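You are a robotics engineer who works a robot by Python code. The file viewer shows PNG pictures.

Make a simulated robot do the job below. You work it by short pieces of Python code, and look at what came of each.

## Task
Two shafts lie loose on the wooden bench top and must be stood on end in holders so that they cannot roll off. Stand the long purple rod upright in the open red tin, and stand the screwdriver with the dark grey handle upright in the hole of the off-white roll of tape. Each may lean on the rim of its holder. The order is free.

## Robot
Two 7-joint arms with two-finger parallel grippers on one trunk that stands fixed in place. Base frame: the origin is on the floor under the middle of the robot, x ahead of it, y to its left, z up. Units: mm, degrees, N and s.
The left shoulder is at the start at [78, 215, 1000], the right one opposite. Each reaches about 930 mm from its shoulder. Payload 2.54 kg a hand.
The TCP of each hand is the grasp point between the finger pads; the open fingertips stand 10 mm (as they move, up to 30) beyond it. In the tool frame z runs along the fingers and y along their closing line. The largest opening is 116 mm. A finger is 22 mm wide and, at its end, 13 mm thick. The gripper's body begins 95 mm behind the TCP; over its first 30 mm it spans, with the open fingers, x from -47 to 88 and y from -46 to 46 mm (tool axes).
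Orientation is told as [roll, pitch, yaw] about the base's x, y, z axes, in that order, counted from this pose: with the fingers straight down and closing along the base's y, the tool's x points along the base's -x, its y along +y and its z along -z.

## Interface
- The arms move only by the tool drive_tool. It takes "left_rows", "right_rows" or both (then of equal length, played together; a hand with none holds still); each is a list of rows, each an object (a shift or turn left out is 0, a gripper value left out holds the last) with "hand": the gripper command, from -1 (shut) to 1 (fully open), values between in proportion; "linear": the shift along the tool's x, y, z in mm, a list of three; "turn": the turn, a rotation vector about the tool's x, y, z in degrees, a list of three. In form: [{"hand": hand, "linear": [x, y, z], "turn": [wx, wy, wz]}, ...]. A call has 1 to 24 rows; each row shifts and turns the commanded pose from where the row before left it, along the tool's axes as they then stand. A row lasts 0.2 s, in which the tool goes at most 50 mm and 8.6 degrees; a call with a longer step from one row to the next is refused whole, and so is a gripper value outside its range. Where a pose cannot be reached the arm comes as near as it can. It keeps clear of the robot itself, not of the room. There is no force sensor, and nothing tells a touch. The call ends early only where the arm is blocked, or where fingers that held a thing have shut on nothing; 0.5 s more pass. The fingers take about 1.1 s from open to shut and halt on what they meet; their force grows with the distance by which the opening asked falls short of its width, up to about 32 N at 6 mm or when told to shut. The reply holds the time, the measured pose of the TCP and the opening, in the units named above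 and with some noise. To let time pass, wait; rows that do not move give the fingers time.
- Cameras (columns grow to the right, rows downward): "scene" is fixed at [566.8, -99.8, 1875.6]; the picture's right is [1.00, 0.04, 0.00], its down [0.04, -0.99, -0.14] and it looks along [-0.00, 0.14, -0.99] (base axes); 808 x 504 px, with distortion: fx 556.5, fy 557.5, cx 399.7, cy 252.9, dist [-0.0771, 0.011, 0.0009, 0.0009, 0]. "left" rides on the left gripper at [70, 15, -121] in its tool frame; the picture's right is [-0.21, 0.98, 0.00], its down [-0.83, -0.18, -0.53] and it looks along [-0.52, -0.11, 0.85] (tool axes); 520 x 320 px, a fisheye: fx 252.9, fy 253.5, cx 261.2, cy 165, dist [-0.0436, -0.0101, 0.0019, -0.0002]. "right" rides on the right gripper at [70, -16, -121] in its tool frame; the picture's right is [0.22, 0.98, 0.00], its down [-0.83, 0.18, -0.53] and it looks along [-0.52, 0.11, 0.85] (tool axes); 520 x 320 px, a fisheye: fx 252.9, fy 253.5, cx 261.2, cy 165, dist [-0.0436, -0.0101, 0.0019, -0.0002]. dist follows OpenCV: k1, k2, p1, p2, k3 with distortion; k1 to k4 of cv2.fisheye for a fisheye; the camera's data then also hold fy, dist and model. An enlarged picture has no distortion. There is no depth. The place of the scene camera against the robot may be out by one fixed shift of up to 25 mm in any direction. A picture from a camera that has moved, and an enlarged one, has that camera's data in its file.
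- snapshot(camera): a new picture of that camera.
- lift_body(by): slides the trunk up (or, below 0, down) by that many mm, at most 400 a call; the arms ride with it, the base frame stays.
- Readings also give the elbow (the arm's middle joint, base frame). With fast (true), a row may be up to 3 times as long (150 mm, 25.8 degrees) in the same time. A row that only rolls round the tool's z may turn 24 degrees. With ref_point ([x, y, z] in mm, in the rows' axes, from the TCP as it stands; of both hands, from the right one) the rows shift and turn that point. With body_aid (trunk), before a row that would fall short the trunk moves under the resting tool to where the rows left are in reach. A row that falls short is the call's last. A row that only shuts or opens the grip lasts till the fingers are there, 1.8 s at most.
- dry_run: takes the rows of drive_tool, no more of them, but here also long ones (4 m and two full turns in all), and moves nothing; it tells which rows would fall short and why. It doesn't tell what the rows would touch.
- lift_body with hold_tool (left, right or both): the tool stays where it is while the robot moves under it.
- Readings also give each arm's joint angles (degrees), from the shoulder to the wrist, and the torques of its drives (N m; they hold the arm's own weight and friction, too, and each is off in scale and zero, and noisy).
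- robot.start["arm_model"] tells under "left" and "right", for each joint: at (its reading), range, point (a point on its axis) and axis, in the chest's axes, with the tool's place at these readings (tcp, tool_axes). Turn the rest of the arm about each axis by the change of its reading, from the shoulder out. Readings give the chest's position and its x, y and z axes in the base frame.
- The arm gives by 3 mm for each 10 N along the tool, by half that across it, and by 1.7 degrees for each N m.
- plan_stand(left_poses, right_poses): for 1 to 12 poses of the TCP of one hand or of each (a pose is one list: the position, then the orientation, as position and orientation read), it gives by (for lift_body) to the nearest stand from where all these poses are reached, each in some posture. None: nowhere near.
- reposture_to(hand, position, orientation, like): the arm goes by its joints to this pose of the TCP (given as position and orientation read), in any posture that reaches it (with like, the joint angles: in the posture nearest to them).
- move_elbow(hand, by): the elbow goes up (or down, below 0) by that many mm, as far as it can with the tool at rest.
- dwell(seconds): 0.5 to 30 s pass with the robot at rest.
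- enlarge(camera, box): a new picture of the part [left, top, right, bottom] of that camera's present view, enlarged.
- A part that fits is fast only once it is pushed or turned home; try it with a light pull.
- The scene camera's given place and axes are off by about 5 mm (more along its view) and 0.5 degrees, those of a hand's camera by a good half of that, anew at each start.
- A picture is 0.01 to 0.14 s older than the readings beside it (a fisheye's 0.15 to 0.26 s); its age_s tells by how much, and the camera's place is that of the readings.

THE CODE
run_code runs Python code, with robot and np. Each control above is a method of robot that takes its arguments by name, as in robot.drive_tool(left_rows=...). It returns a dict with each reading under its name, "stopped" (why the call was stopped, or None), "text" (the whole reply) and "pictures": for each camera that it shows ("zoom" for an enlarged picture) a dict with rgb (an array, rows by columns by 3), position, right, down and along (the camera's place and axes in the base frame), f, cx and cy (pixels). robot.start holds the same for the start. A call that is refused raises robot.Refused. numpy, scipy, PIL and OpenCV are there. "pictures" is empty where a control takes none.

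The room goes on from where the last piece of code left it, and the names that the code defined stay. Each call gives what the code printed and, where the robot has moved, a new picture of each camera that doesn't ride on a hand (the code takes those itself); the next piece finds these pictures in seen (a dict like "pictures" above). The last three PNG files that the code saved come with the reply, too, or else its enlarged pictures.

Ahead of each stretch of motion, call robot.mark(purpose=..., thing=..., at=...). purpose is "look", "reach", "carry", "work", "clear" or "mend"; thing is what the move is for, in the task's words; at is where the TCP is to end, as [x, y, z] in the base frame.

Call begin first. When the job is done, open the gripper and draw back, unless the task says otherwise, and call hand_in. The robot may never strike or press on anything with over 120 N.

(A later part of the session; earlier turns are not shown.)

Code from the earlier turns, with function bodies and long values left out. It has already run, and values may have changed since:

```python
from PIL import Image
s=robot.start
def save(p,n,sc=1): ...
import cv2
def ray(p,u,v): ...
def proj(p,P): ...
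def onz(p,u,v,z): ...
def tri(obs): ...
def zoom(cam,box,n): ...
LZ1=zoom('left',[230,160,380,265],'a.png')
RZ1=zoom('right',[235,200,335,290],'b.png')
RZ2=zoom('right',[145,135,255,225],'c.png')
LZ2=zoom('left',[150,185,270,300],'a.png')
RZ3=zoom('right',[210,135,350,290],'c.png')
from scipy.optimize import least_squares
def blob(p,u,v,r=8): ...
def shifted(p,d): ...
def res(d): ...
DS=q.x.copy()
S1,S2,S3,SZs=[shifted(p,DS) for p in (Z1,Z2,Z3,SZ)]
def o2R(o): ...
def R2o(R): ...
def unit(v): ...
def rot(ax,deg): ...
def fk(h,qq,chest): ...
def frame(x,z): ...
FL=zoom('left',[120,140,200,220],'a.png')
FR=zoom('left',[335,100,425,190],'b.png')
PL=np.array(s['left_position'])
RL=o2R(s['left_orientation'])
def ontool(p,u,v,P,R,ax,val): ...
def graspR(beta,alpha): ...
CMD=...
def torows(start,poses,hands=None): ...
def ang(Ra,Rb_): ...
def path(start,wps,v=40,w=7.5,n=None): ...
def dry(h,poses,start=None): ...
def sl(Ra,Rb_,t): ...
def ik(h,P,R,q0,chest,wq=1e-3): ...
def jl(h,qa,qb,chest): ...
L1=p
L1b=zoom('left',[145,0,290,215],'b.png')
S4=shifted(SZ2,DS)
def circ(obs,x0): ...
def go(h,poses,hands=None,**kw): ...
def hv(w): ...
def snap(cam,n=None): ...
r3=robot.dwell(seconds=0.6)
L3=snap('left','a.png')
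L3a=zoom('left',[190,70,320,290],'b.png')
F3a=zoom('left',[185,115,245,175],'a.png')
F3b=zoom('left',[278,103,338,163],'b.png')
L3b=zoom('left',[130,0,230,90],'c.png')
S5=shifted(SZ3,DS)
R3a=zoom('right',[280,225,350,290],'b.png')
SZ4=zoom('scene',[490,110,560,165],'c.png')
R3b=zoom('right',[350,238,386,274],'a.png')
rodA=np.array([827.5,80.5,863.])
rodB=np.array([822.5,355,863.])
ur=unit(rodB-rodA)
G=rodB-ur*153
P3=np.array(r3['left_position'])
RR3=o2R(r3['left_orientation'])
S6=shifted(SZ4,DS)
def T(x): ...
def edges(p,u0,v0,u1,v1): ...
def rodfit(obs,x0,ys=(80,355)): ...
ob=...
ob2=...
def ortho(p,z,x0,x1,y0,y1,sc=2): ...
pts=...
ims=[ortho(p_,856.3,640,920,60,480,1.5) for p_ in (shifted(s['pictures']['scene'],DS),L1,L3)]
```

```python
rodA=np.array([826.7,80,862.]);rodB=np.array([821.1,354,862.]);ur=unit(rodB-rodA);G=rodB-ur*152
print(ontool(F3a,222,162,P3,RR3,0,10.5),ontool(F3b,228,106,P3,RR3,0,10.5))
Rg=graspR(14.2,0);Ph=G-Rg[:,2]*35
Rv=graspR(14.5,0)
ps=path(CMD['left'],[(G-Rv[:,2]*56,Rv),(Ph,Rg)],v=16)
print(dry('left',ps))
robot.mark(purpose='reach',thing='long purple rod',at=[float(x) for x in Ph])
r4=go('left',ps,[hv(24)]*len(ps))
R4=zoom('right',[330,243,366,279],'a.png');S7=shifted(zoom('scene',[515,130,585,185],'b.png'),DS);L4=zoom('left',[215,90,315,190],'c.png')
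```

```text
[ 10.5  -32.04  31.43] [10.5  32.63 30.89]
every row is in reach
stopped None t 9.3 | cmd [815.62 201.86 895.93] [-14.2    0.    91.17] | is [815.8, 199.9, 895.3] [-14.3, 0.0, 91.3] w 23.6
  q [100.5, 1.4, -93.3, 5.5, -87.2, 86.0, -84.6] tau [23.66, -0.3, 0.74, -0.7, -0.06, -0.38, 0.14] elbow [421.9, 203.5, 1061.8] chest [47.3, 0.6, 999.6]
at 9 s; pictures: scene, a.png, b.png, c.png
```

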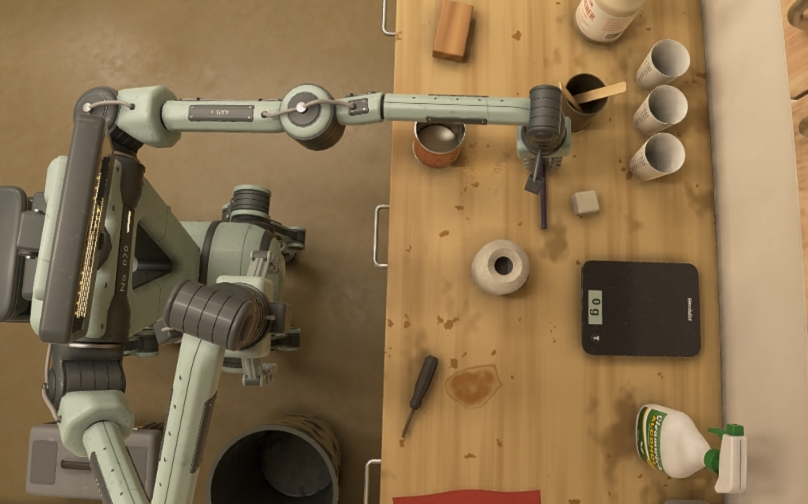

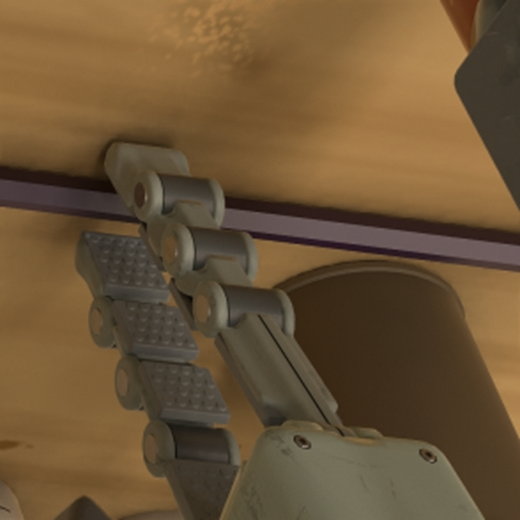

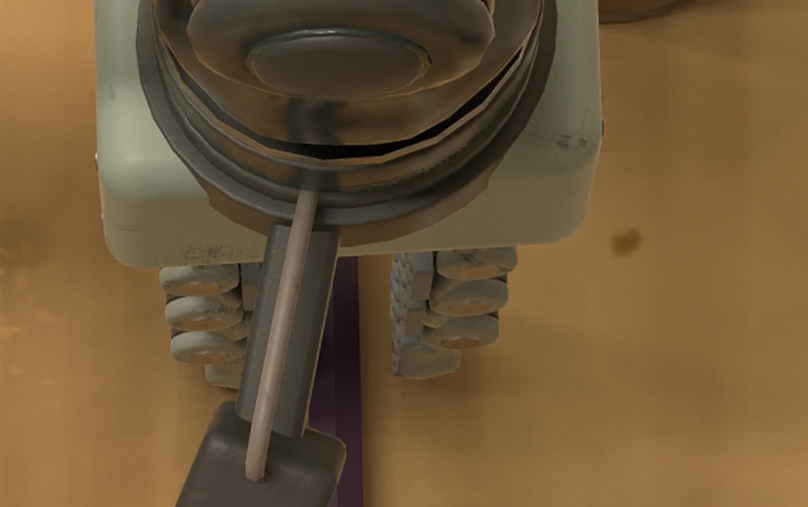

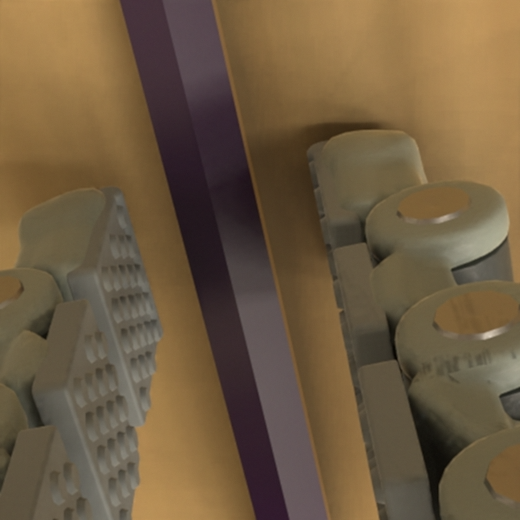

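```python
P4=np.array(r4['left_position']);RR4=o2R(r4['left_orientation'])
for n,o in (('far tip corner',[(S7,393,375),(R4,84,232)]),('near cap1',[(S7,208,357),(R4,140,195)]),('near outer',[(S7,209,383),(R4,113,143)]),('far cap1',[(S7,468,343),(R4,95,321)])):
    X,e=tri(o);print(n,X,e,RR4.T@(X-P4))
print('B',tri([blob(S7,626,242,22),blob(R3a,365,326,10)]))
for uv,x in (((118,188),11),((163,335),-11),((307,152),11)): print(ontool(L4,*uv,P4,RR4,0,x))
print(RR4.T@(L4['position']-P4),RR3.T@(L3['position']-P3))
```

```text
far tip corner [834.13 190.55 868.14] [0.3, 0.3] [  9.76 -10.84  30.8 ]
near cap1 [792.33 188.2  884.21] [0.4, 0.4] [11.17 25.74  4.88]
near outer [798.26 189.13 860.63] [0.3, 0.3] [10.37 25.79 29.21]
far cap1 [841.91 189.88 894.89] [0.5, 0.5] [ 10.61 -24.98   6.79]
B (array([886.57, 223.67, 856.1 ]), [0.6, 0.6])
[ 11.   -12.03  26.31]
[-11.   -11.63  25.94]
[11.   12.54 25.3 ]
[  69.37   16.47 -123.18] [  71.41   17.11 -120.85]
at 9 s; pictures: none, as the robot has not moved
```

```python
Pg=Ph+Rg[:,2]*5.8
ps=[(Ph+Rg[:,2]*3,Rg),(Pg,Rg),(Pg,Rg)]
print(dry('left',ps))
robot.mark(purpose='reach',thing='long purple rod',at=[float(x) for x in Pg])
r5=go('left',ps,[hv(18),hv(18),-1])
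R5=zoom('right',[330,243,366,279],'a.png');S8=shifted(zoom('scene',[515,130,585,185],'b.png'),DS);L5=zoom('left',[215,90,315,190],'c.png')
```

```text
every row is in reach
stopped None t 10.8 | cmd [817.04 201.89 890.31] [-14.2    0.    91.17] | is [816.3, 201.2, 890.7] [-14.3, 0.1, 91.2] w 12.0
  q [100.4, 4.2, -95.5, 10.9, -85.2, 85.2, -82.0] tau [21.95, 0.65, 1.16, -0.27, -0.15, -0.54, 0.16] elbow [421.7, 224.5, 1062.6] chest [47.1, 0.4, 999.6]
at 11 s; pictures: scene, a.png, b.png, c.png
```

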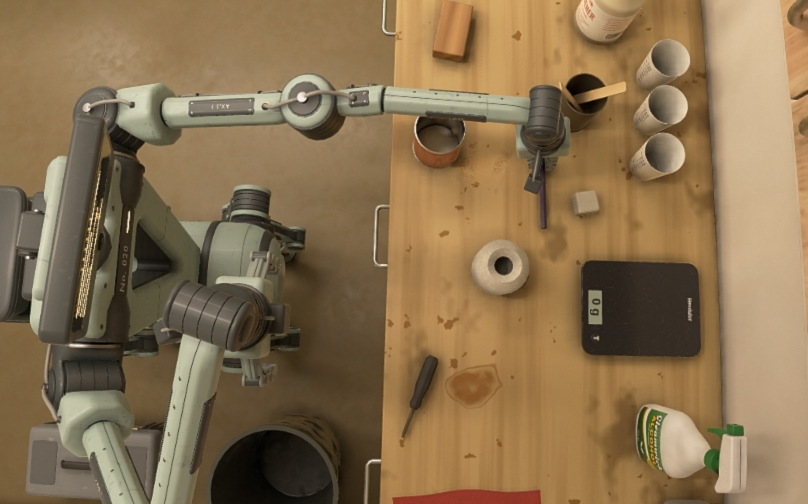

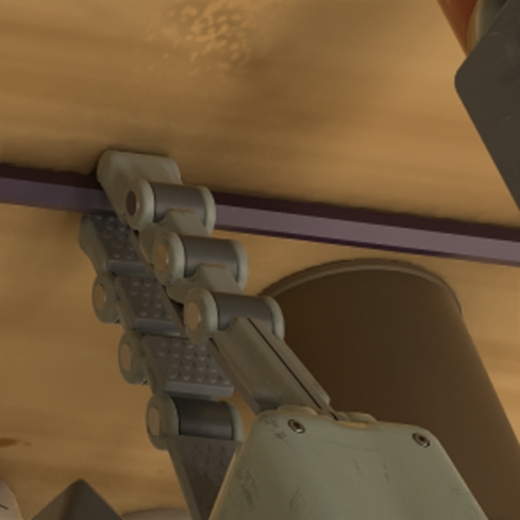

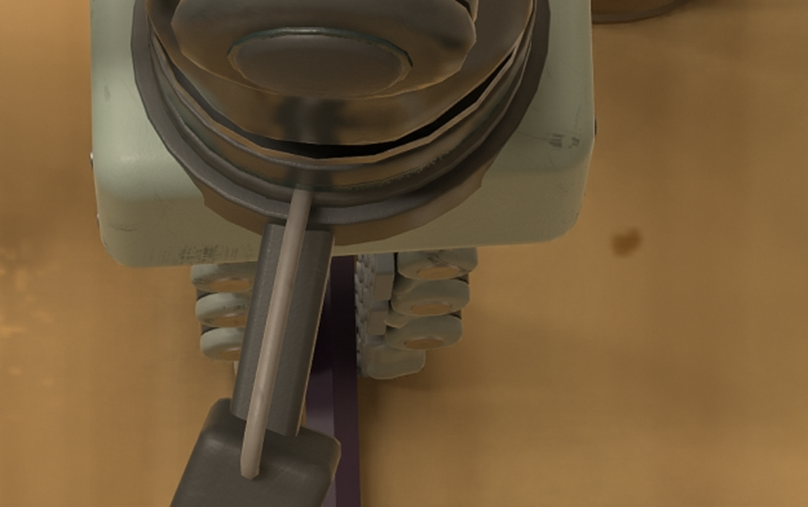

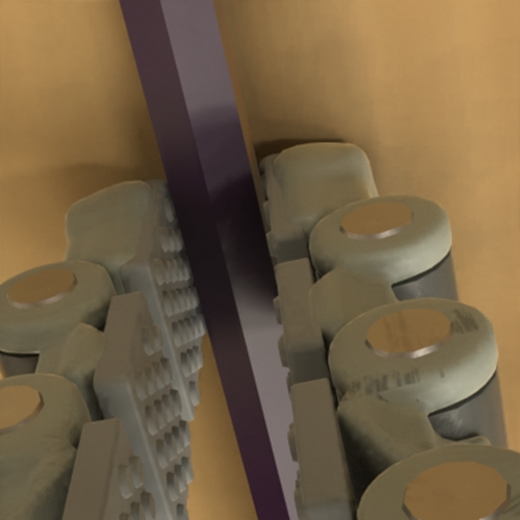

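```python
L5f=snap('left')
ps=path(CMD['left'],[(Pg+[-4,0,12],graspR(14.5,0)),(Pg+[-22,2,45],graspR(15,0))],v=16)
print(dry('left',ps))
robot.mark(purpose='carry',thing='long purple rod',at=[620,240,1010])
r6=go('left',ps)
L6=zoom('left',[215,90,315,190],'c.png');L6f=snap('left');Image.fromarray(np.hstack([L5f['rgb'],L6f['rgb']]).astype(np.uint8)).save('a.png')
R6=zoom('right',[330,243,366,279],'b.png')
```

```text
every row is in reach
stopped None t 12.1 | cmd [795.04 203.89 935.31] [-15.     0.    91.17] | is [796.0, 203.9, 936.6] [-14.8, -0.1, 91.3] w 12.0
  q [106.2, 13.2, -98.8, 29.2, -82.3, 87.2, -73.0] tau [23.81, 0.04, 3.79, -1.27, -0.16, -0.4, 0.2] elbow [407.1, 273.5, 1091.4] chest [47.8, 0.8, 999.1]
at 12 s; pictures: scene, c.png, a.png, b.png
```

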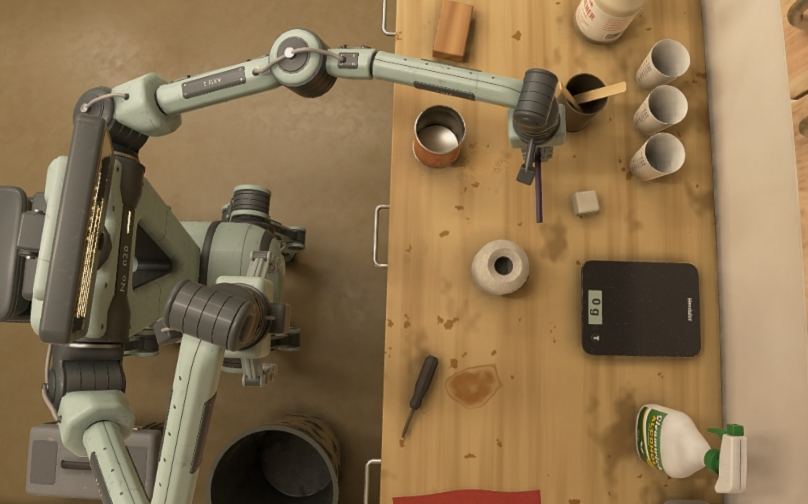

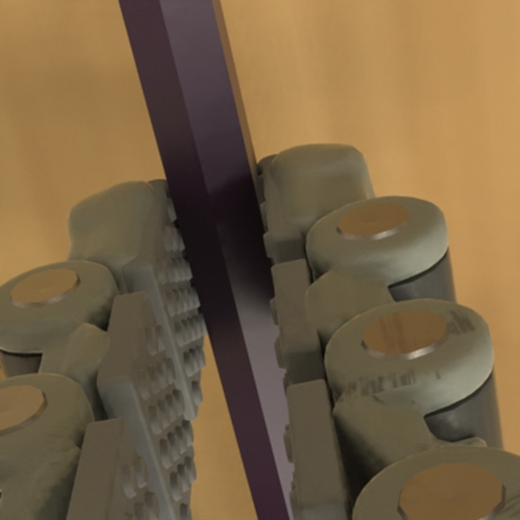

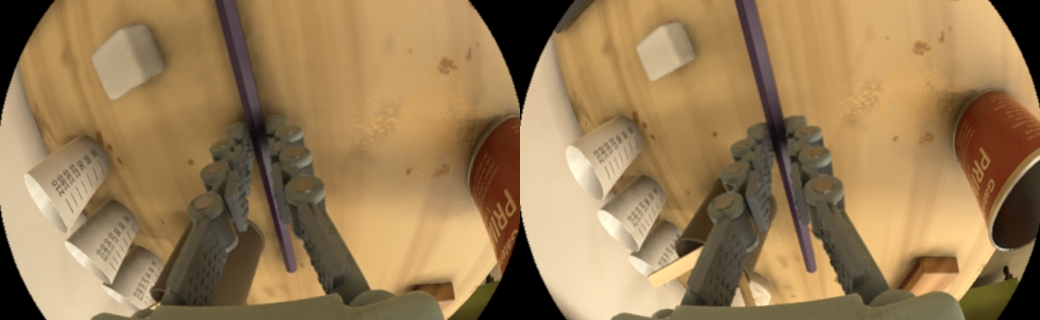

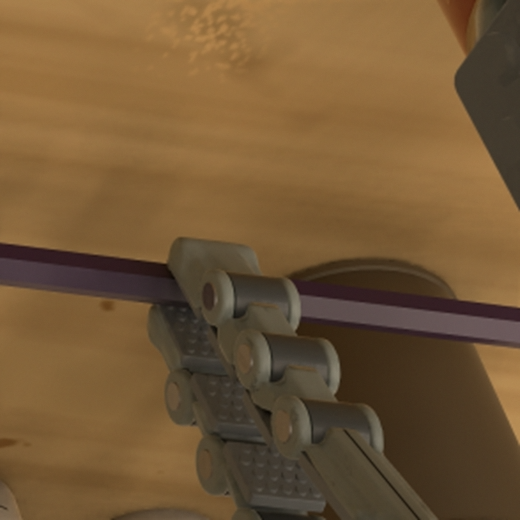

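```python
FOOT=np.array([-153,0,29.5]);TOP=np.array([121,0,29.5]);TINC=np.array([623.3,231.7,0])
az=-55;dd=rot([0,0,1],az)@np.array([1.,0,0])
def placeR(az,dn): return frame([0,0,1],rot([0,0,1],az)@rot([0,1,0],dn)@np.array([1.,0,0]))
Rp=placeR(az,13)
def byfoot(f,R): return (np.array(f,float)-R@FOOT,R)
R0_=CMD['left'][1]
ps=path(CMD['left'],[byfoot([752,352,975],sl(R0_,Rp,0.2)),byfoot([665,268,1000],sl(R0_,Rp,0.75)),byfoot(TINC+dd*10+[0,0,968],Rp)],v=32,w=6)
for P_,R_ in ps: print(P_.round(),(P_+R_@FOOT).round(),(P_+R_@TOP).round())
t=dry('left',ps);print(t)
if 'every row' in t:
    robot.mark(purpose='carry',thing='long purple rod',at=[float(x) for x in byfoot(TINC+dd*13+[0,0,860],Rp)[0]])
    r7=go('left',ps)
    L7=snap('left','a.png');L7a=zoom('left',[235,205,345,305],'b.png');S9=shifted(zoom('scene',[390,70,510,180],'c.png'),DS)
```

```text
[784. 207. 968.] [787. 358. 929.] [797.  84. 949.]
[774. 209. 999.] [774. 357. 949.] [789.  86. 988.]
[ 763.  211. 1026.] [762. 355. 966.] [ 780.   88. 1024.]
[ 753.  212. 1047.] [749. 351. 976.] [ 772.   89. 1055.]
[ 742.  212. 1066.] [737. 343. 982.] [ 764.   91. 1086.]
[ 732.  212. 1085.] [725. 334. 988.] [ 756.   94. 1116.]
[ 722.  212. 1102.] [713. 324. 994.] [ 748.   98. 1145.]
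[ 711.  212. 1118.] [ 702.  313. 1000.] [ 739.  103. 1172.]
[ 701.  212. 1130.] [ 691.  301. 1003.] [ 730.  110. 1195.]
[ 690.  212. 1139.] [ 681.  288. 1004.] [ 721.  117. 1214.]
[ 679.  212. 1144.] [ 670.  275. 1002.] [ 711.  125. 1228.]
[ 668.  212. 1145.] [660. 261. 997.] [ 700.  135. 1237.]
[ 656.  214. 1141.] [649. 248. 989.] [ 689.  146. 1241.]
[ 644.  216. 1134.] [639. 236. 980.] [ 677.  159. 1240.]
[ 632.  219. 1124.] [629. 224. 968.] [ 664.  173. 1235.]
every row is in reach
stopped None t 15.6 | cmd [ 632.29  218.86 1123.71] [ -0.  77. 125.] | is [632.7, 219.4, 1125.0] [-0.7, 77.0, 124.4] w 12.0
  q [98.8, 68.2, -71.9, 94.5, -47.2, 46.7, -33.8] tau [14.72, -1.94, 9.19, -0.96, 0.66, -1.43, 0.15] elbow [221.0, 535.5, 1026.4] chest [48.2, 1.1, 997.9]
at 16 s; pictures: scene, a.png, b.png, c.png
```

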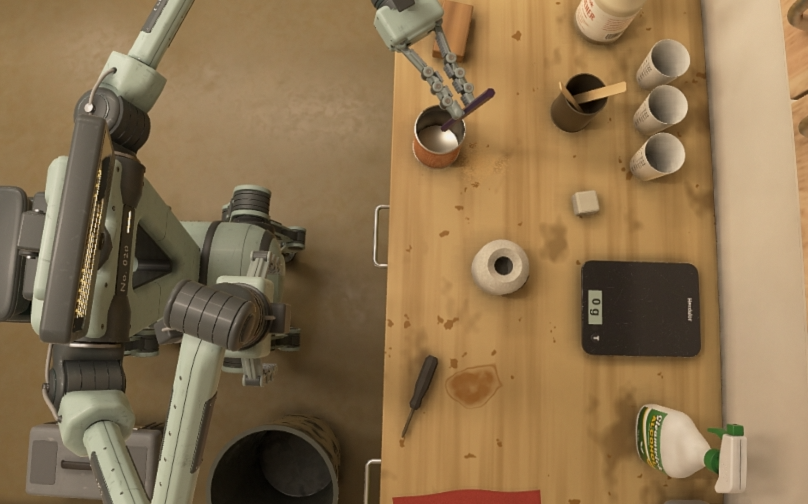

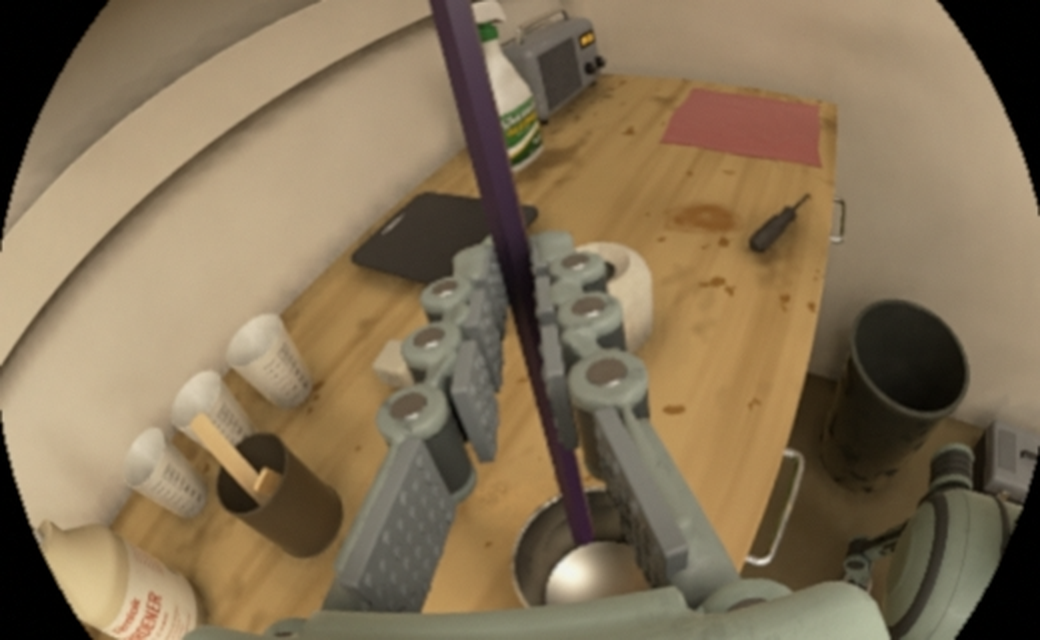

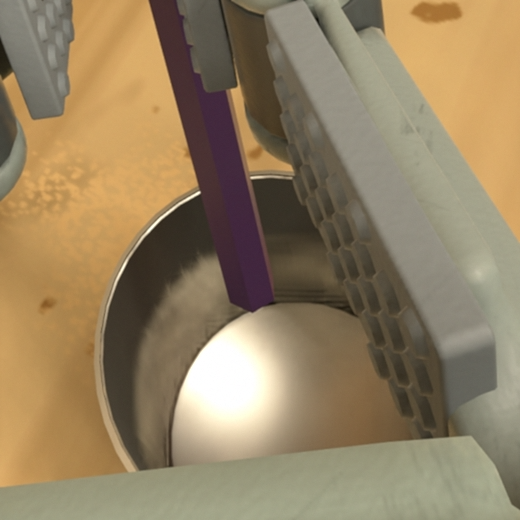

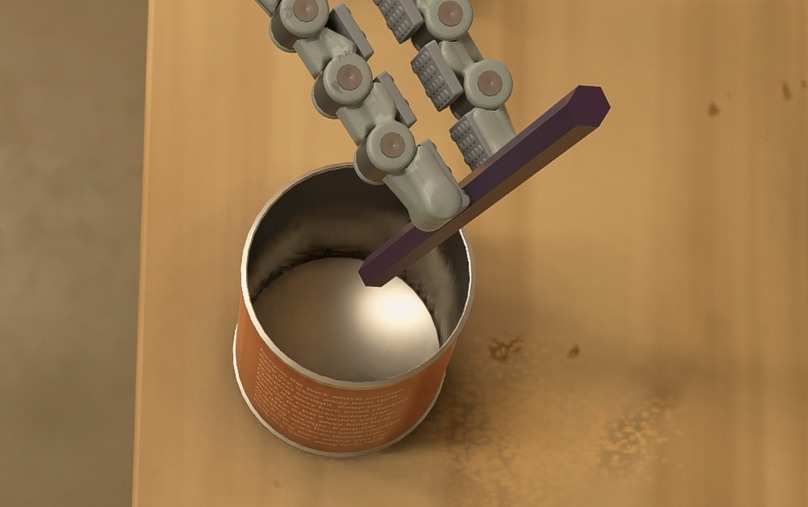

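```python
P7=np.array(r7['left_position']);RR7=o2R(r7['left_orientation'])
print('model',P7+RR7@FOOT,P7+RR7@TOP)
print('foot',tri([(S9,373.5,273.5),(L7a,251,291)]),onz(S9,373.5,273.5,969),'top',onz(S9,589,106,1236))
rimS=[(S9,*uv) for uv in ((246.5,272),(471,272),(360,166.5),(357,381))]
for z in (950,953): print(np.array([onz(*o,z) for o in rimS]))
print('rim in',circ(rimS+[(L7a,*uv) for uv in ((104,350),(131,262),(190,198),(275,180),(125,445))],[623,232,950,43]))
print('floor',circ([(S9,*uv) for uv in ((340,257),(265,292),(425,312),(438,345))]+[(L7a,*uv) for uv in ((172,440),(195,360),(300,303),(240,317))],[623,232,858,43]))
print('base outer',onz(S9,233,355,857),onz(S9,340,458,857))
R7=snap('right','a.png')
```

```text
model [629.79 224.29 969.29] [ 664.61  173.43 1236.26]
foot (array([628.36, 226.22, 968.55]), [0.1, 0.1]) [628.22 226.01 969.  ] top [ 665.54  174.34 1236.  ]
[[581.25 231.99 950.  ]
 [666.58 235.03 950.  ]
 [623.32 275.54 950.  ]
 [624.36 190.6  950.  ]]
[[581.2  230.87 953.  ]
 [666.25 233.91 953.  ]
 [623.13 274.28 953.  ]
 [624.17 189.62 953.  ]]
rim in (array([623.13, 231.22, 954.31,  42.08]), np.float64(0.9560901810674949))
floor (array([622.43, 230.58, 865.92,  40.26]), np.float64(1.1260748108425744))
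base outer [578.34 230.44 857.  ] [624.09 187.81 857.  ]
at 16 s; pictures: a.png
```

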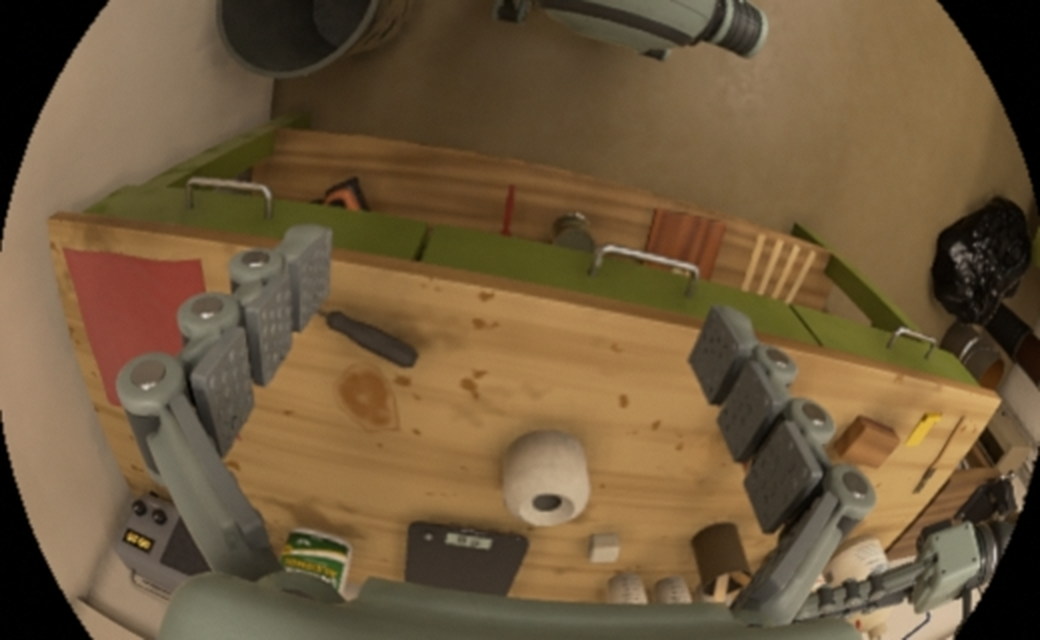

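```python
f0=CMD['left'][0]+Rp@FOOT;f1=np.array([631.8,220.0,860.0])
ps=[byfoot(f0+(f1-f0)*t,Rp) for t in (0.15,0.38,0.61,0.79,0.91,0.97,1.0)]
print(dry('left',ps))
robot.mark(purpose='carry',thing='long purple rod',at=[float(x) for x in ps[-1][0]])
r8=go('left',ps)
L8=snap('left','a.png');L8a=zoom('left',[215,160,345,300],'b.png');S10=shifted(zoom('scene',[390,85,510,195],'c.png'),DS)
print(proj(S10,np.array(r8['left_position'])+o2R(r8['left_orientation'])@FOOT))
```

```text
every row is in reach
stopped None t 17.1 | cmd [ 635.05  215.35 1015.71] [ -0.  77. 125.] | is [635.1, 216.6, 1017.5] [-1.1, 76.9, 124.1] w 12.0
  q [84.6, 72.2, -71.8, 100.8, -43.2, 37.1, -46.2] tau [12.23, 1.29, 8.49, 0.23, 0.49, -0.95, 0.1] elbow [203.4, 541.0, 994.6] chest [48.0, 1.2, 998.0]
[[362.99 306.89]]
at 17 s; pictures: scene, a.png, b.png, c.png
```

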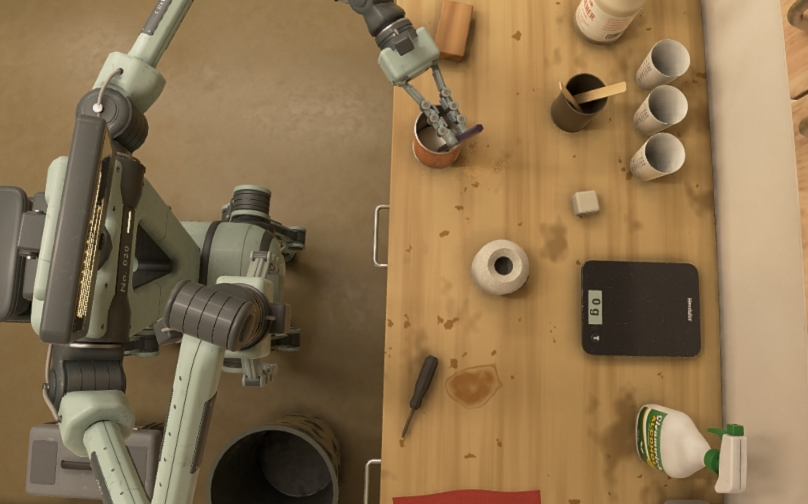

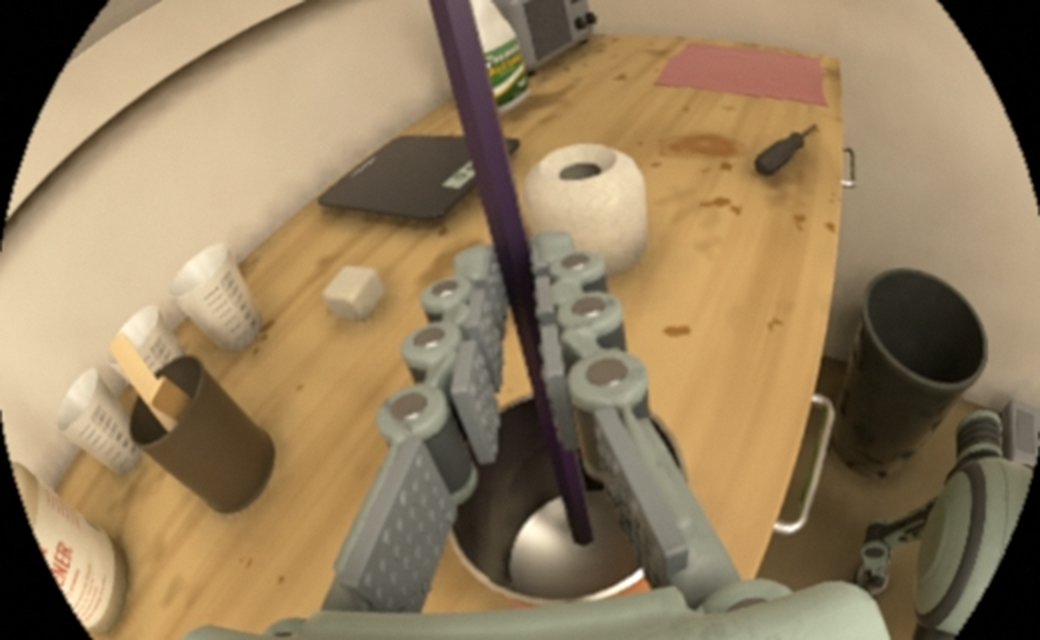

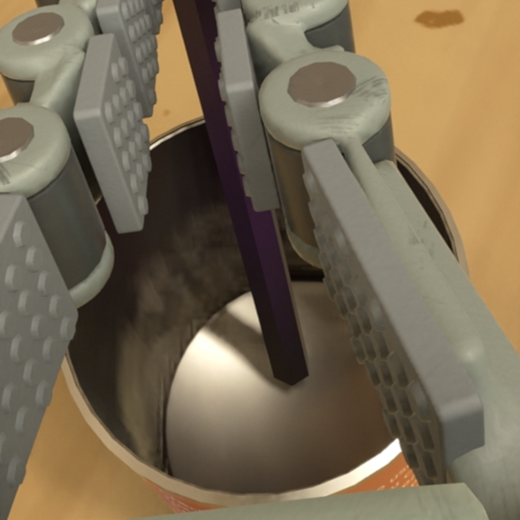

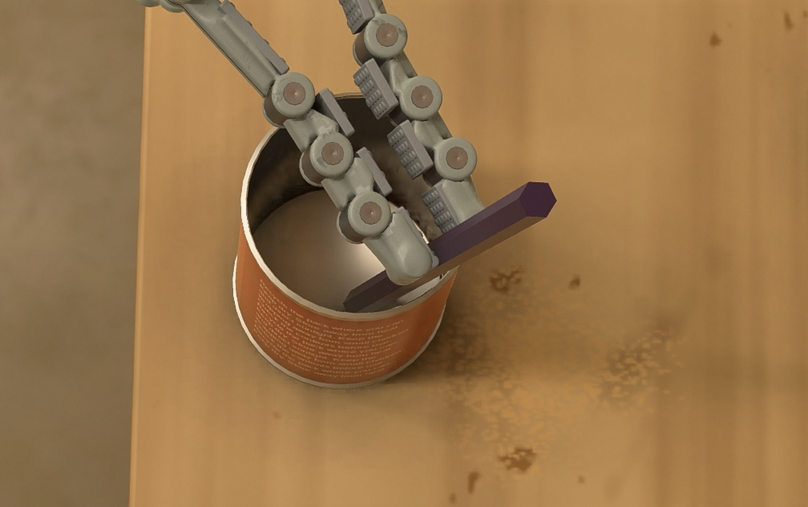

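```python
Pc=CMD['left'][0];zb=Rp[:,2]
ps=[(Pc,Rp)]+[(Pc-zb*d+np.array([0,0,u]),Rp) for d,u in ((8,0),(30,2),(65,8),(100,16),(130,24),(145,28))]
print(dry('left',ps))
robot.mark(purpose='clear',thing='long purple rod',at=[float(x) for x in ps[-1][0]])
r9=go('left',ps,[hv(40),hv(60),1,1,1,1,1])
L9=snap('left','a.png');S11=shifted(zoom('scene',[380,70,540,215],'b.png'),DS);S12=shifted(zoom('scene',[370,340,480,455],'c.png'),DS)
```

```text
every row is in reach
stopped None t 19.7 | cmd [ 554.02  331.09 1076.33] [ -0.  77. 125.] | is [551.6, 329.5, 1077.1] [-1.3, 77.0, 123.8] w 115.9
  q [85.3, 88.1, -63.5, 99.5, -31.8, 54.4, -51.4] tau [9.05, 0.26, 8.72, -0.86, 1.07, -1.03, 0.12] elbow [110.9, 562.9, 1005.7] chest [48.1, 1.2, 998.0]
at 20 s; pictures: scene, a.png, b.png, c.png
```

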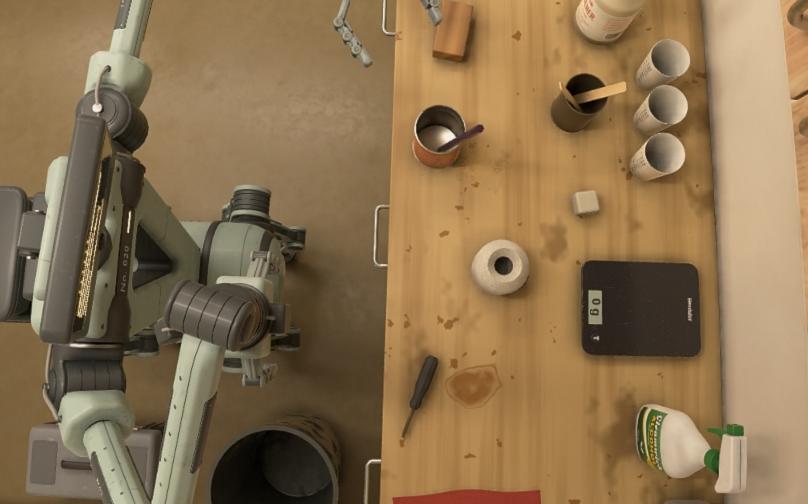

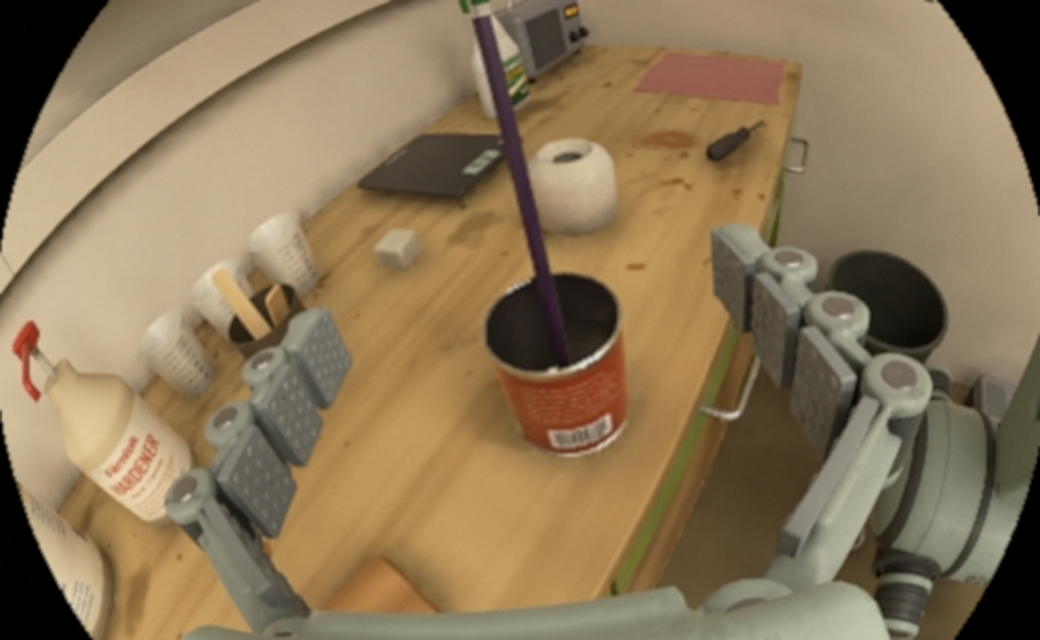

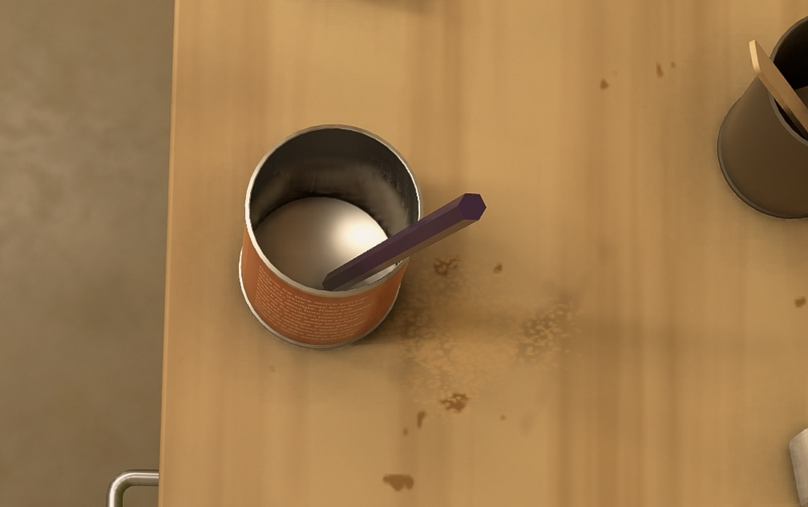

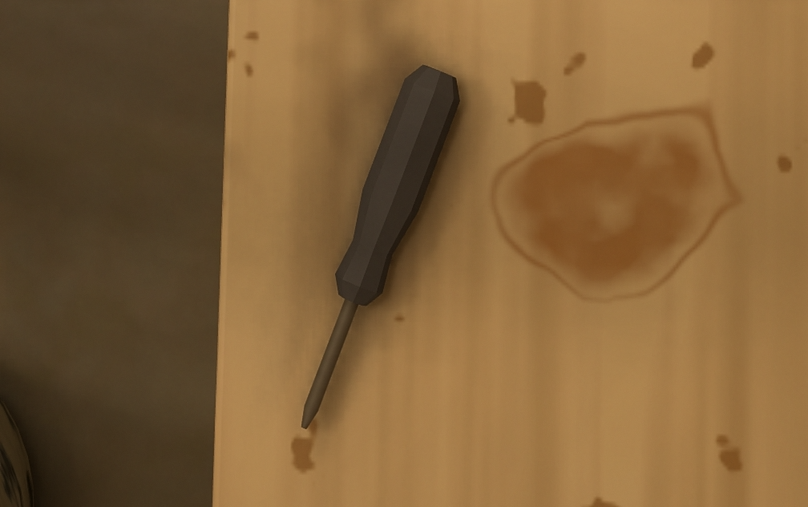

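```python
H1=shifted(zoom('scene',[488,250,520,280],'tmp.png'),DS)
im=np.asarray(H1['rgb']).astype(float);Image.fromarray(np.clip(im*3,0,255).astype(np.uint8)).save('a.png')
print(im[280:320,400:440].mean((0,1)),im[260:300,530:550].mean((0,1)),im[400:430,600:630].mean((0,1)))
L9a=zoom('left',[340,45,400,95],'b.png');L9b=zoom('left',[255,62,320,122],'c.png')
sdB=np.array([627.6,-157.3,867.5]);sdT=np.array([576.9,-300.1,867.5]);us=unit(sdT-sdB);print(np.linalg.norm(sdT-sdB))
Gs=sdB+us*30
Rs=frame(-us,[0,0,-1])@rot([0,1,0],-15);print(R2o(Rs),Rs[:,2])
Ps=Gs-Rs[:,2]*24
HOLE=np.array([738.8,1.3,0])
RR0=CMD['right'][1]
app=path(CMD['right'],[(np.array([560,-145,1030.]),sl(RR0,Rs,0.75)),(Ps-Rs[:,2]*55,Rs)],v=40,w=8)
print(len(app),dry('right',app))
for az_ in (70,55,40):
    Rq=placeR(az_,17)
    print(az_,dry('right',app+[(Ps,Rs),(Ps+[0,0,60],Rs),(HOLE+[0,0,1090]-Rq[:,2]*24,Rq),(HOLE+[0,0,978]-Rq[:,2]*24,Rq),(HOLE+[0,0,1000]-Rq[:,2]*160,Rq)]))
```

```text
[66.12 56.65 43.42] [142.74 125.61 101.66] [189.74 166.49 132.18]
151.5332636750097
[   0.    -15.   -109.55] [-0.09 -0.24 -0.97]
14 every row is in reach
70 every row is in reach
55 every row is in reach
40 every row is in reach
at 20 s; pictures: scene, a.png, b.png, c.png
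```

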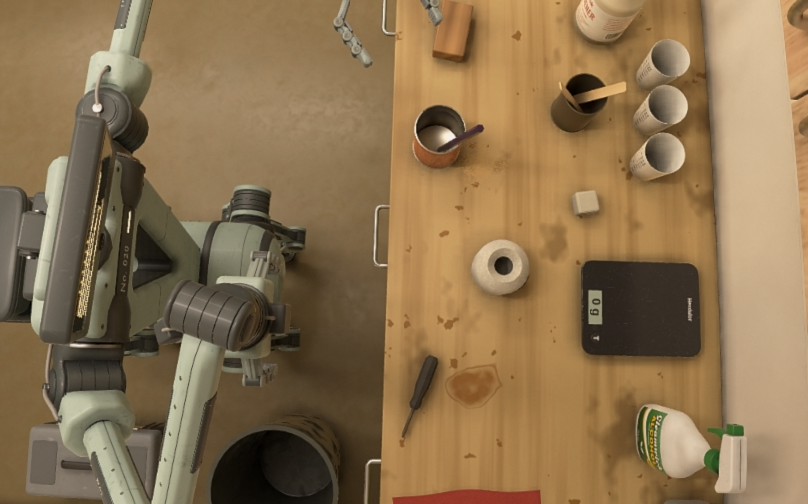

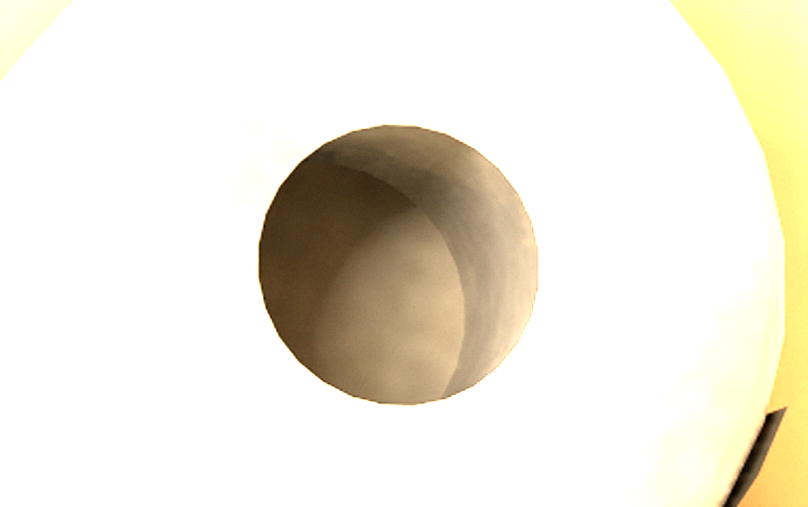

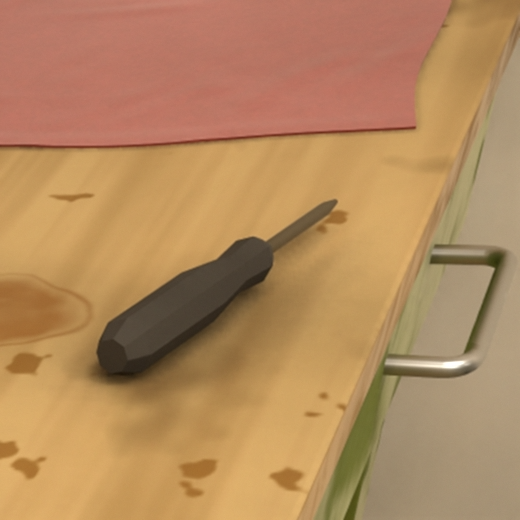

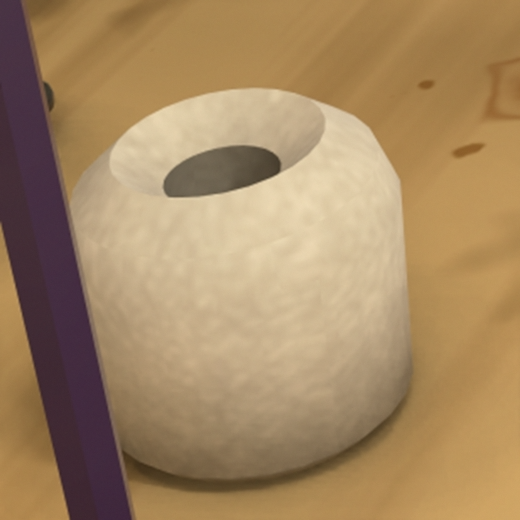

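```python
mouth=[(259,265),(538,264),(398,125),(400,405),(497,166),(300,364)]
flo=[(335,165),(380,180),(415,206),(446,245),(461,285),(465,320),(458,365),(442,397)]
def cfit(p,uvs,z):
    X=np.array([onz(p,*uv,z)[:2] for uv in uvs]);o=least_squares(lambda x:np.linalg.norm(X-x[:2],axis=1)-x[2],[738,1,16]);return o.x,np.abs(o.fun).max().round(2)
print(cfit(H1,mouth,930))
for z in (890,880,875,870,865,860): print(z,cfit(H1,flo,z))
print('top',tri([(S2,430,254),(RZ1,193,283)]),tri([(S2,430,254),(L9b,218,142)]),'mouth',tri([(S2,423,258),(RZ1,192.5,264.5)]))
print('sd tip',tri([(S12,304,428),(L9a,336,202)]),'butt',tri([(S12,440,72),(L9a,113,355)]),'stain',tri([blob(S12,529,101,26),blob(L9a,27,363,22)]),tri([(S12,302,453),(L9a,336,217)]))
from scipy.ndimage import map_coordinates
nn=np.cross(us,[0,0,1]);g=np.asarray(S12['rgb']).astype(float)[...,0]
for d in range(0,156,6):
    w_=np.arange(-18,18,0.1);uv=proj(S12,sdT-us*d+w_[:,None]*nn);v=map_coordinates(g,[uv[:,1],uv[:,0]],order=1);i=np.where(v<82)[0]
    print(d,(w_[i[0]].round(1),w_[i[-1]].round(1)) if len(i) else None,end='; ')
```

```text
(array([738.96,   1.4 ,  16.06]), np.float64(0.14))
890 (array([736.08,  -0.15,  18.19]), np.float64(0.08))
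880 (array([737.82,   0.98,  18.37]), np.float64(0.08))
875 (array([738.69,   1.54,  18.47]), np.float64(0.08))
870 (array([739.56,   2.11,  18.56]), np.float64(0.08))
865 (array([740.43,   2.67,  18.65]), np.float64(0.08))
860 (array([741.29,   3.24,  18.75]), np.float64(0.08))
top (array([739.67,   2.21, 936.87]), [0.5, 0.5]) (array([738.66,   0.97, 944.85]), [0.4, 0.4]) mouth (array([739.28,   2.19, 927.46]), [0.6, 0.6])
sd tip (array([ 576.62, -298.37,  876.84]), [0.1, 0.1]) butt (array([ 627.03, -157.32,  876.59]), [0.1, 0.1]) stain (array([ 665.29, -168.69,  865.1 ]), [0.7, 0.7]) (array([ 576.72, -310.16,  865.42]), [0.3, 0.3])
0 None; 6 (np.float64(-1.9), np.float64(2.4)); 12 (np.float64(-2.4), np.float64(3.0)); 18 (np.float64(-2.5), np.float64(2.9)); 24 (np.float64(-2.4), np.float64(3.1)); 30 (np.float64(-2.4), np.float64(3.0)); 36 (np.float64(-2.4), np.float64(3.1)); 42 (np.float64(-2.4), np.float64(3.2)); 48 (np.float64(-2.6), np.float64(3.1)); 54 (np.float64(-6.5), np.float64(6.7)); 60 (np.float64(-11.8), np.float64(10.3)); 66 (np.float64(-12.0), np.float64(10.1)); 72 (np.float64(-11.4), np.float64(9.4)); 78 (np.float64(-11.9), np.float64(9.3)); 84 (np.float64(-13.1), np.float64(10.4)); 90 (np.float64(-13.9), np.float64(11.4)); 96 (np.float64(-14.5), np.float64(12.5)); 102 (np.float64(-15.0), np.float64(12.6)); 108 (np.float64(-15.0), np.float64(12.6)); 114 (np.float64(-14.7), np.float64(12.5)); 120 (np.float64(-14.8), np.float64(12.6)); 126 (np.float64(-14.7), np.float64(12.7)); 132 (np.float64(-14.6), np.float64(12.7)); 138 (np.float64(-14.0), np.float64(12.6)); 144 (np.float64(-11.4), np.float64(12.2)); 150 (np.float64(-7.6), np.float64(8.5));
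at 20 s; pictures: none, as the robot has not moved
```

```python
Gs=sdB+us*32;Gs[2]=871
Ps=Gs-Rs[:,2]*23
app=path(CMD['right'],[(np.array([560,-145,1030.]),sl(RR0,Rs,0.78)),(Ps-Rs[:,2]*42,Rs)],v=36,w=8)
t=dry('right',app);print(len(app),t)
if 'every row' in t:
    robot.mark(purpose='reach',thing='screwdriver with the dark grey handle',at=[float(x) for x in Ps])
    r10=go('right',app,[hv(50)]*len(app))
    R10=snap('right','a.png');R10a=zoom('right',[190,60,330,260],'b.png');L10=zoom('left',[335,35,400,100],'c.png')
```

```text
15 every row is in reach
stopped None t 23.2 | cmd [ 622.52 -171.6   933.79] [   0.    -15.   -109.55] | is [622.1, -170.3, 934.1] [0.0, -15.1, -109.9] w 49.7
  q [126.3, 16.5, -128.7, 67.4, -56.2, 95.3, -34.2] tau [19.62, 0.2, 5.99, -5.23, -0.32, 0.24, -0.06] elbow [357.7, -298.9, 1193.3] chest [47.7, 0.6, 999.4]
at 23 s; pictures: scene, a.png, b.png, c.png
```

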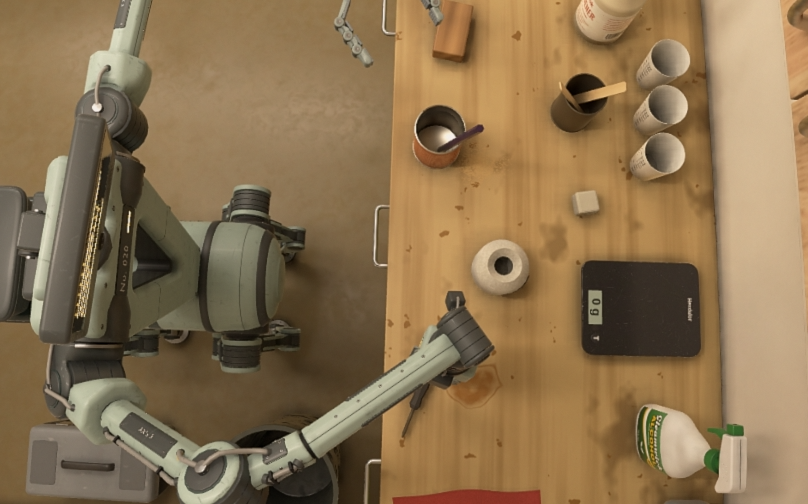

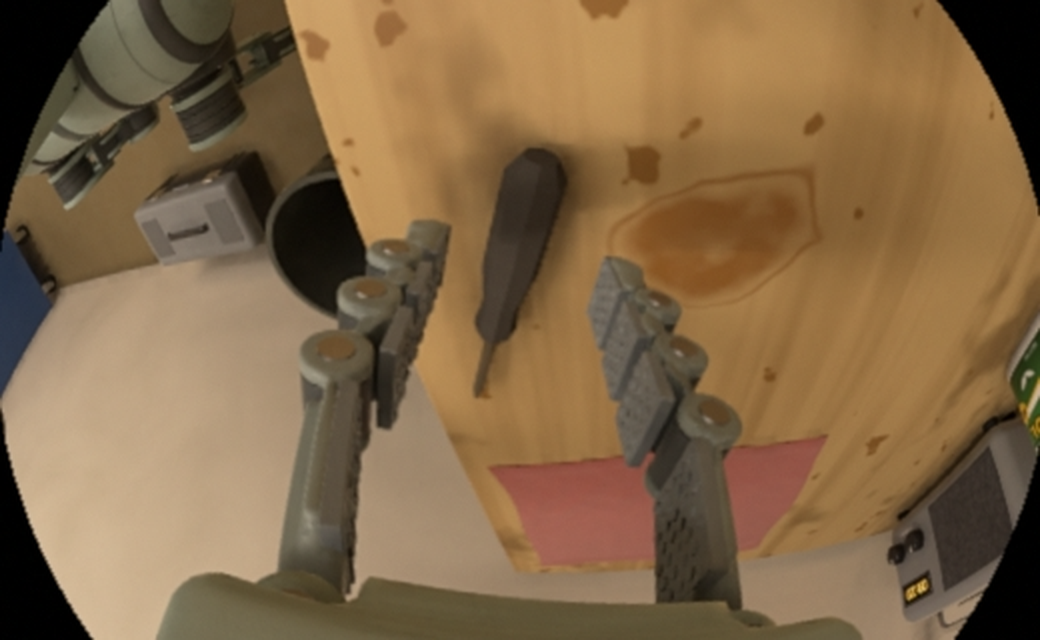

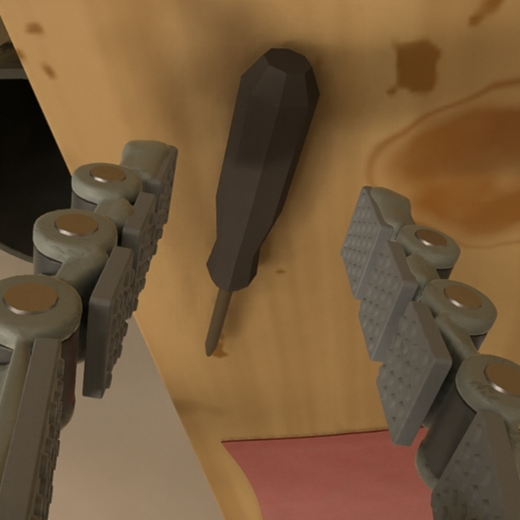

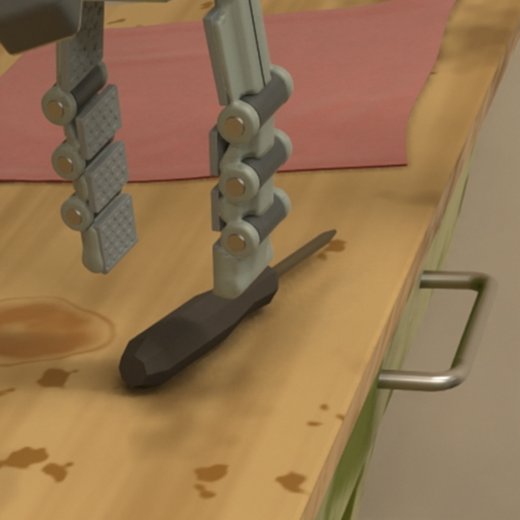

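```python
P10=np.array(r10['right_position']);RR10=o2R(r10['right_orientation'])
for n,o in (('far tip +x corner',[(R10a,364,187),(L10,104,275)]),('far tip -x corner',[(R10a,341,254),(L10,136,242)]),('far cap1',[(R10a,430,237),(L10,74,212)]),('near cap1',[(R10a,108,172),(L10,236,242)]),('butt',[(R10a,287,61),(L10,134,371)]),('tip',[(R10a,209,355),(L10,335,232)]),('stain',[blob(R10a,417,66,32),blob(L10,55,377,20)]),('stain2',[blob(R10a,35,28,12),blob(L10,324,407,6)])):
    X,e=tri(o);print(n,X,e,RR10.T@(X-P10))
print(RR10.T@(R10a['position']-P10))
print(tri([blob(R10a,417,66,32),blob(RZ2,290,298,22)]))
```

```text
far tip +x corner [ 645.3  -168.68  912.99] [0.0, 0.0] [14.6  21.27 17.93]
far tip -x corner [ 638.17 -186.14  919.26] [0.7, 0.7] [-5.24 20.5  16.78]
far cap1 [ 656.41 -158.04  943.59] [0.4, 0.4] [ 19.93  28.09 -15.2 ]
near cap1 [ 590.66 -143.38  936.5 ] [2.6, 2.6] [ 13.48 -38.73  -6.12]
butt [ 625.96 -151.25  879.01] [1.0, 1.0] [32.91 -2.86 48.18]
tip [ 575.81 -287.59  879.43] [2.3, 2.3] [-107.45   -3.6    85.62]
stain [ 663.14 -161.89  868.69] [0.2, 0.2] [38.16 35.73 57.45]
stain2 [ 551.22 -140.84  870.82] [5.2, 5.2] [ 19.94 -76.68  60.16]
[  69.27  -16.53 -120.4 ]
(array([ 664.52, -168.46,  856.42]), [0.2, 0.2])
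at 23 s; pictures: none, as the robot has not moved
```

```python
Pc=CMD['right'][0]
ps=[(Pc+Rs[:,2]*d-Rs[:,1]*0.5,Rs) for d in (14,29,39,43.5,43.5)]
robot.mark(purpose='reach',thing='screwdriver with the dark grey handle',at=[float(x) for x in ps[-1][0]])
r11=go('right',ps,[hv(46),hv(42),hv(38),hv(38),-1])
R11=snap('right','a.png');R11a=zoom('right',[190,60,330,260],'b.png');L11=zoom('left',[335,35,400,100],'c.png')
```

```text
stopped None t 25.3 | cmd [ 618.28 -182.04  891.77] [   0.    -15.   -109.55] | is [619.1, -181.1, 891.1] [-0.1, -14.7, -109.6] w 23.2
  q [122.5, 20.4, -126.5, 72.3, -61.0, 92.2, -31.2] tau [19.31, -0.26, 6.49, -4.34, -0.17, 0.36, -0.09] elbow [366.3, -321.0, 1169.9] chest [47.8, 0.7, 999.9]
at 25 s; pictures: scene, a.png, b.png, c.png
```

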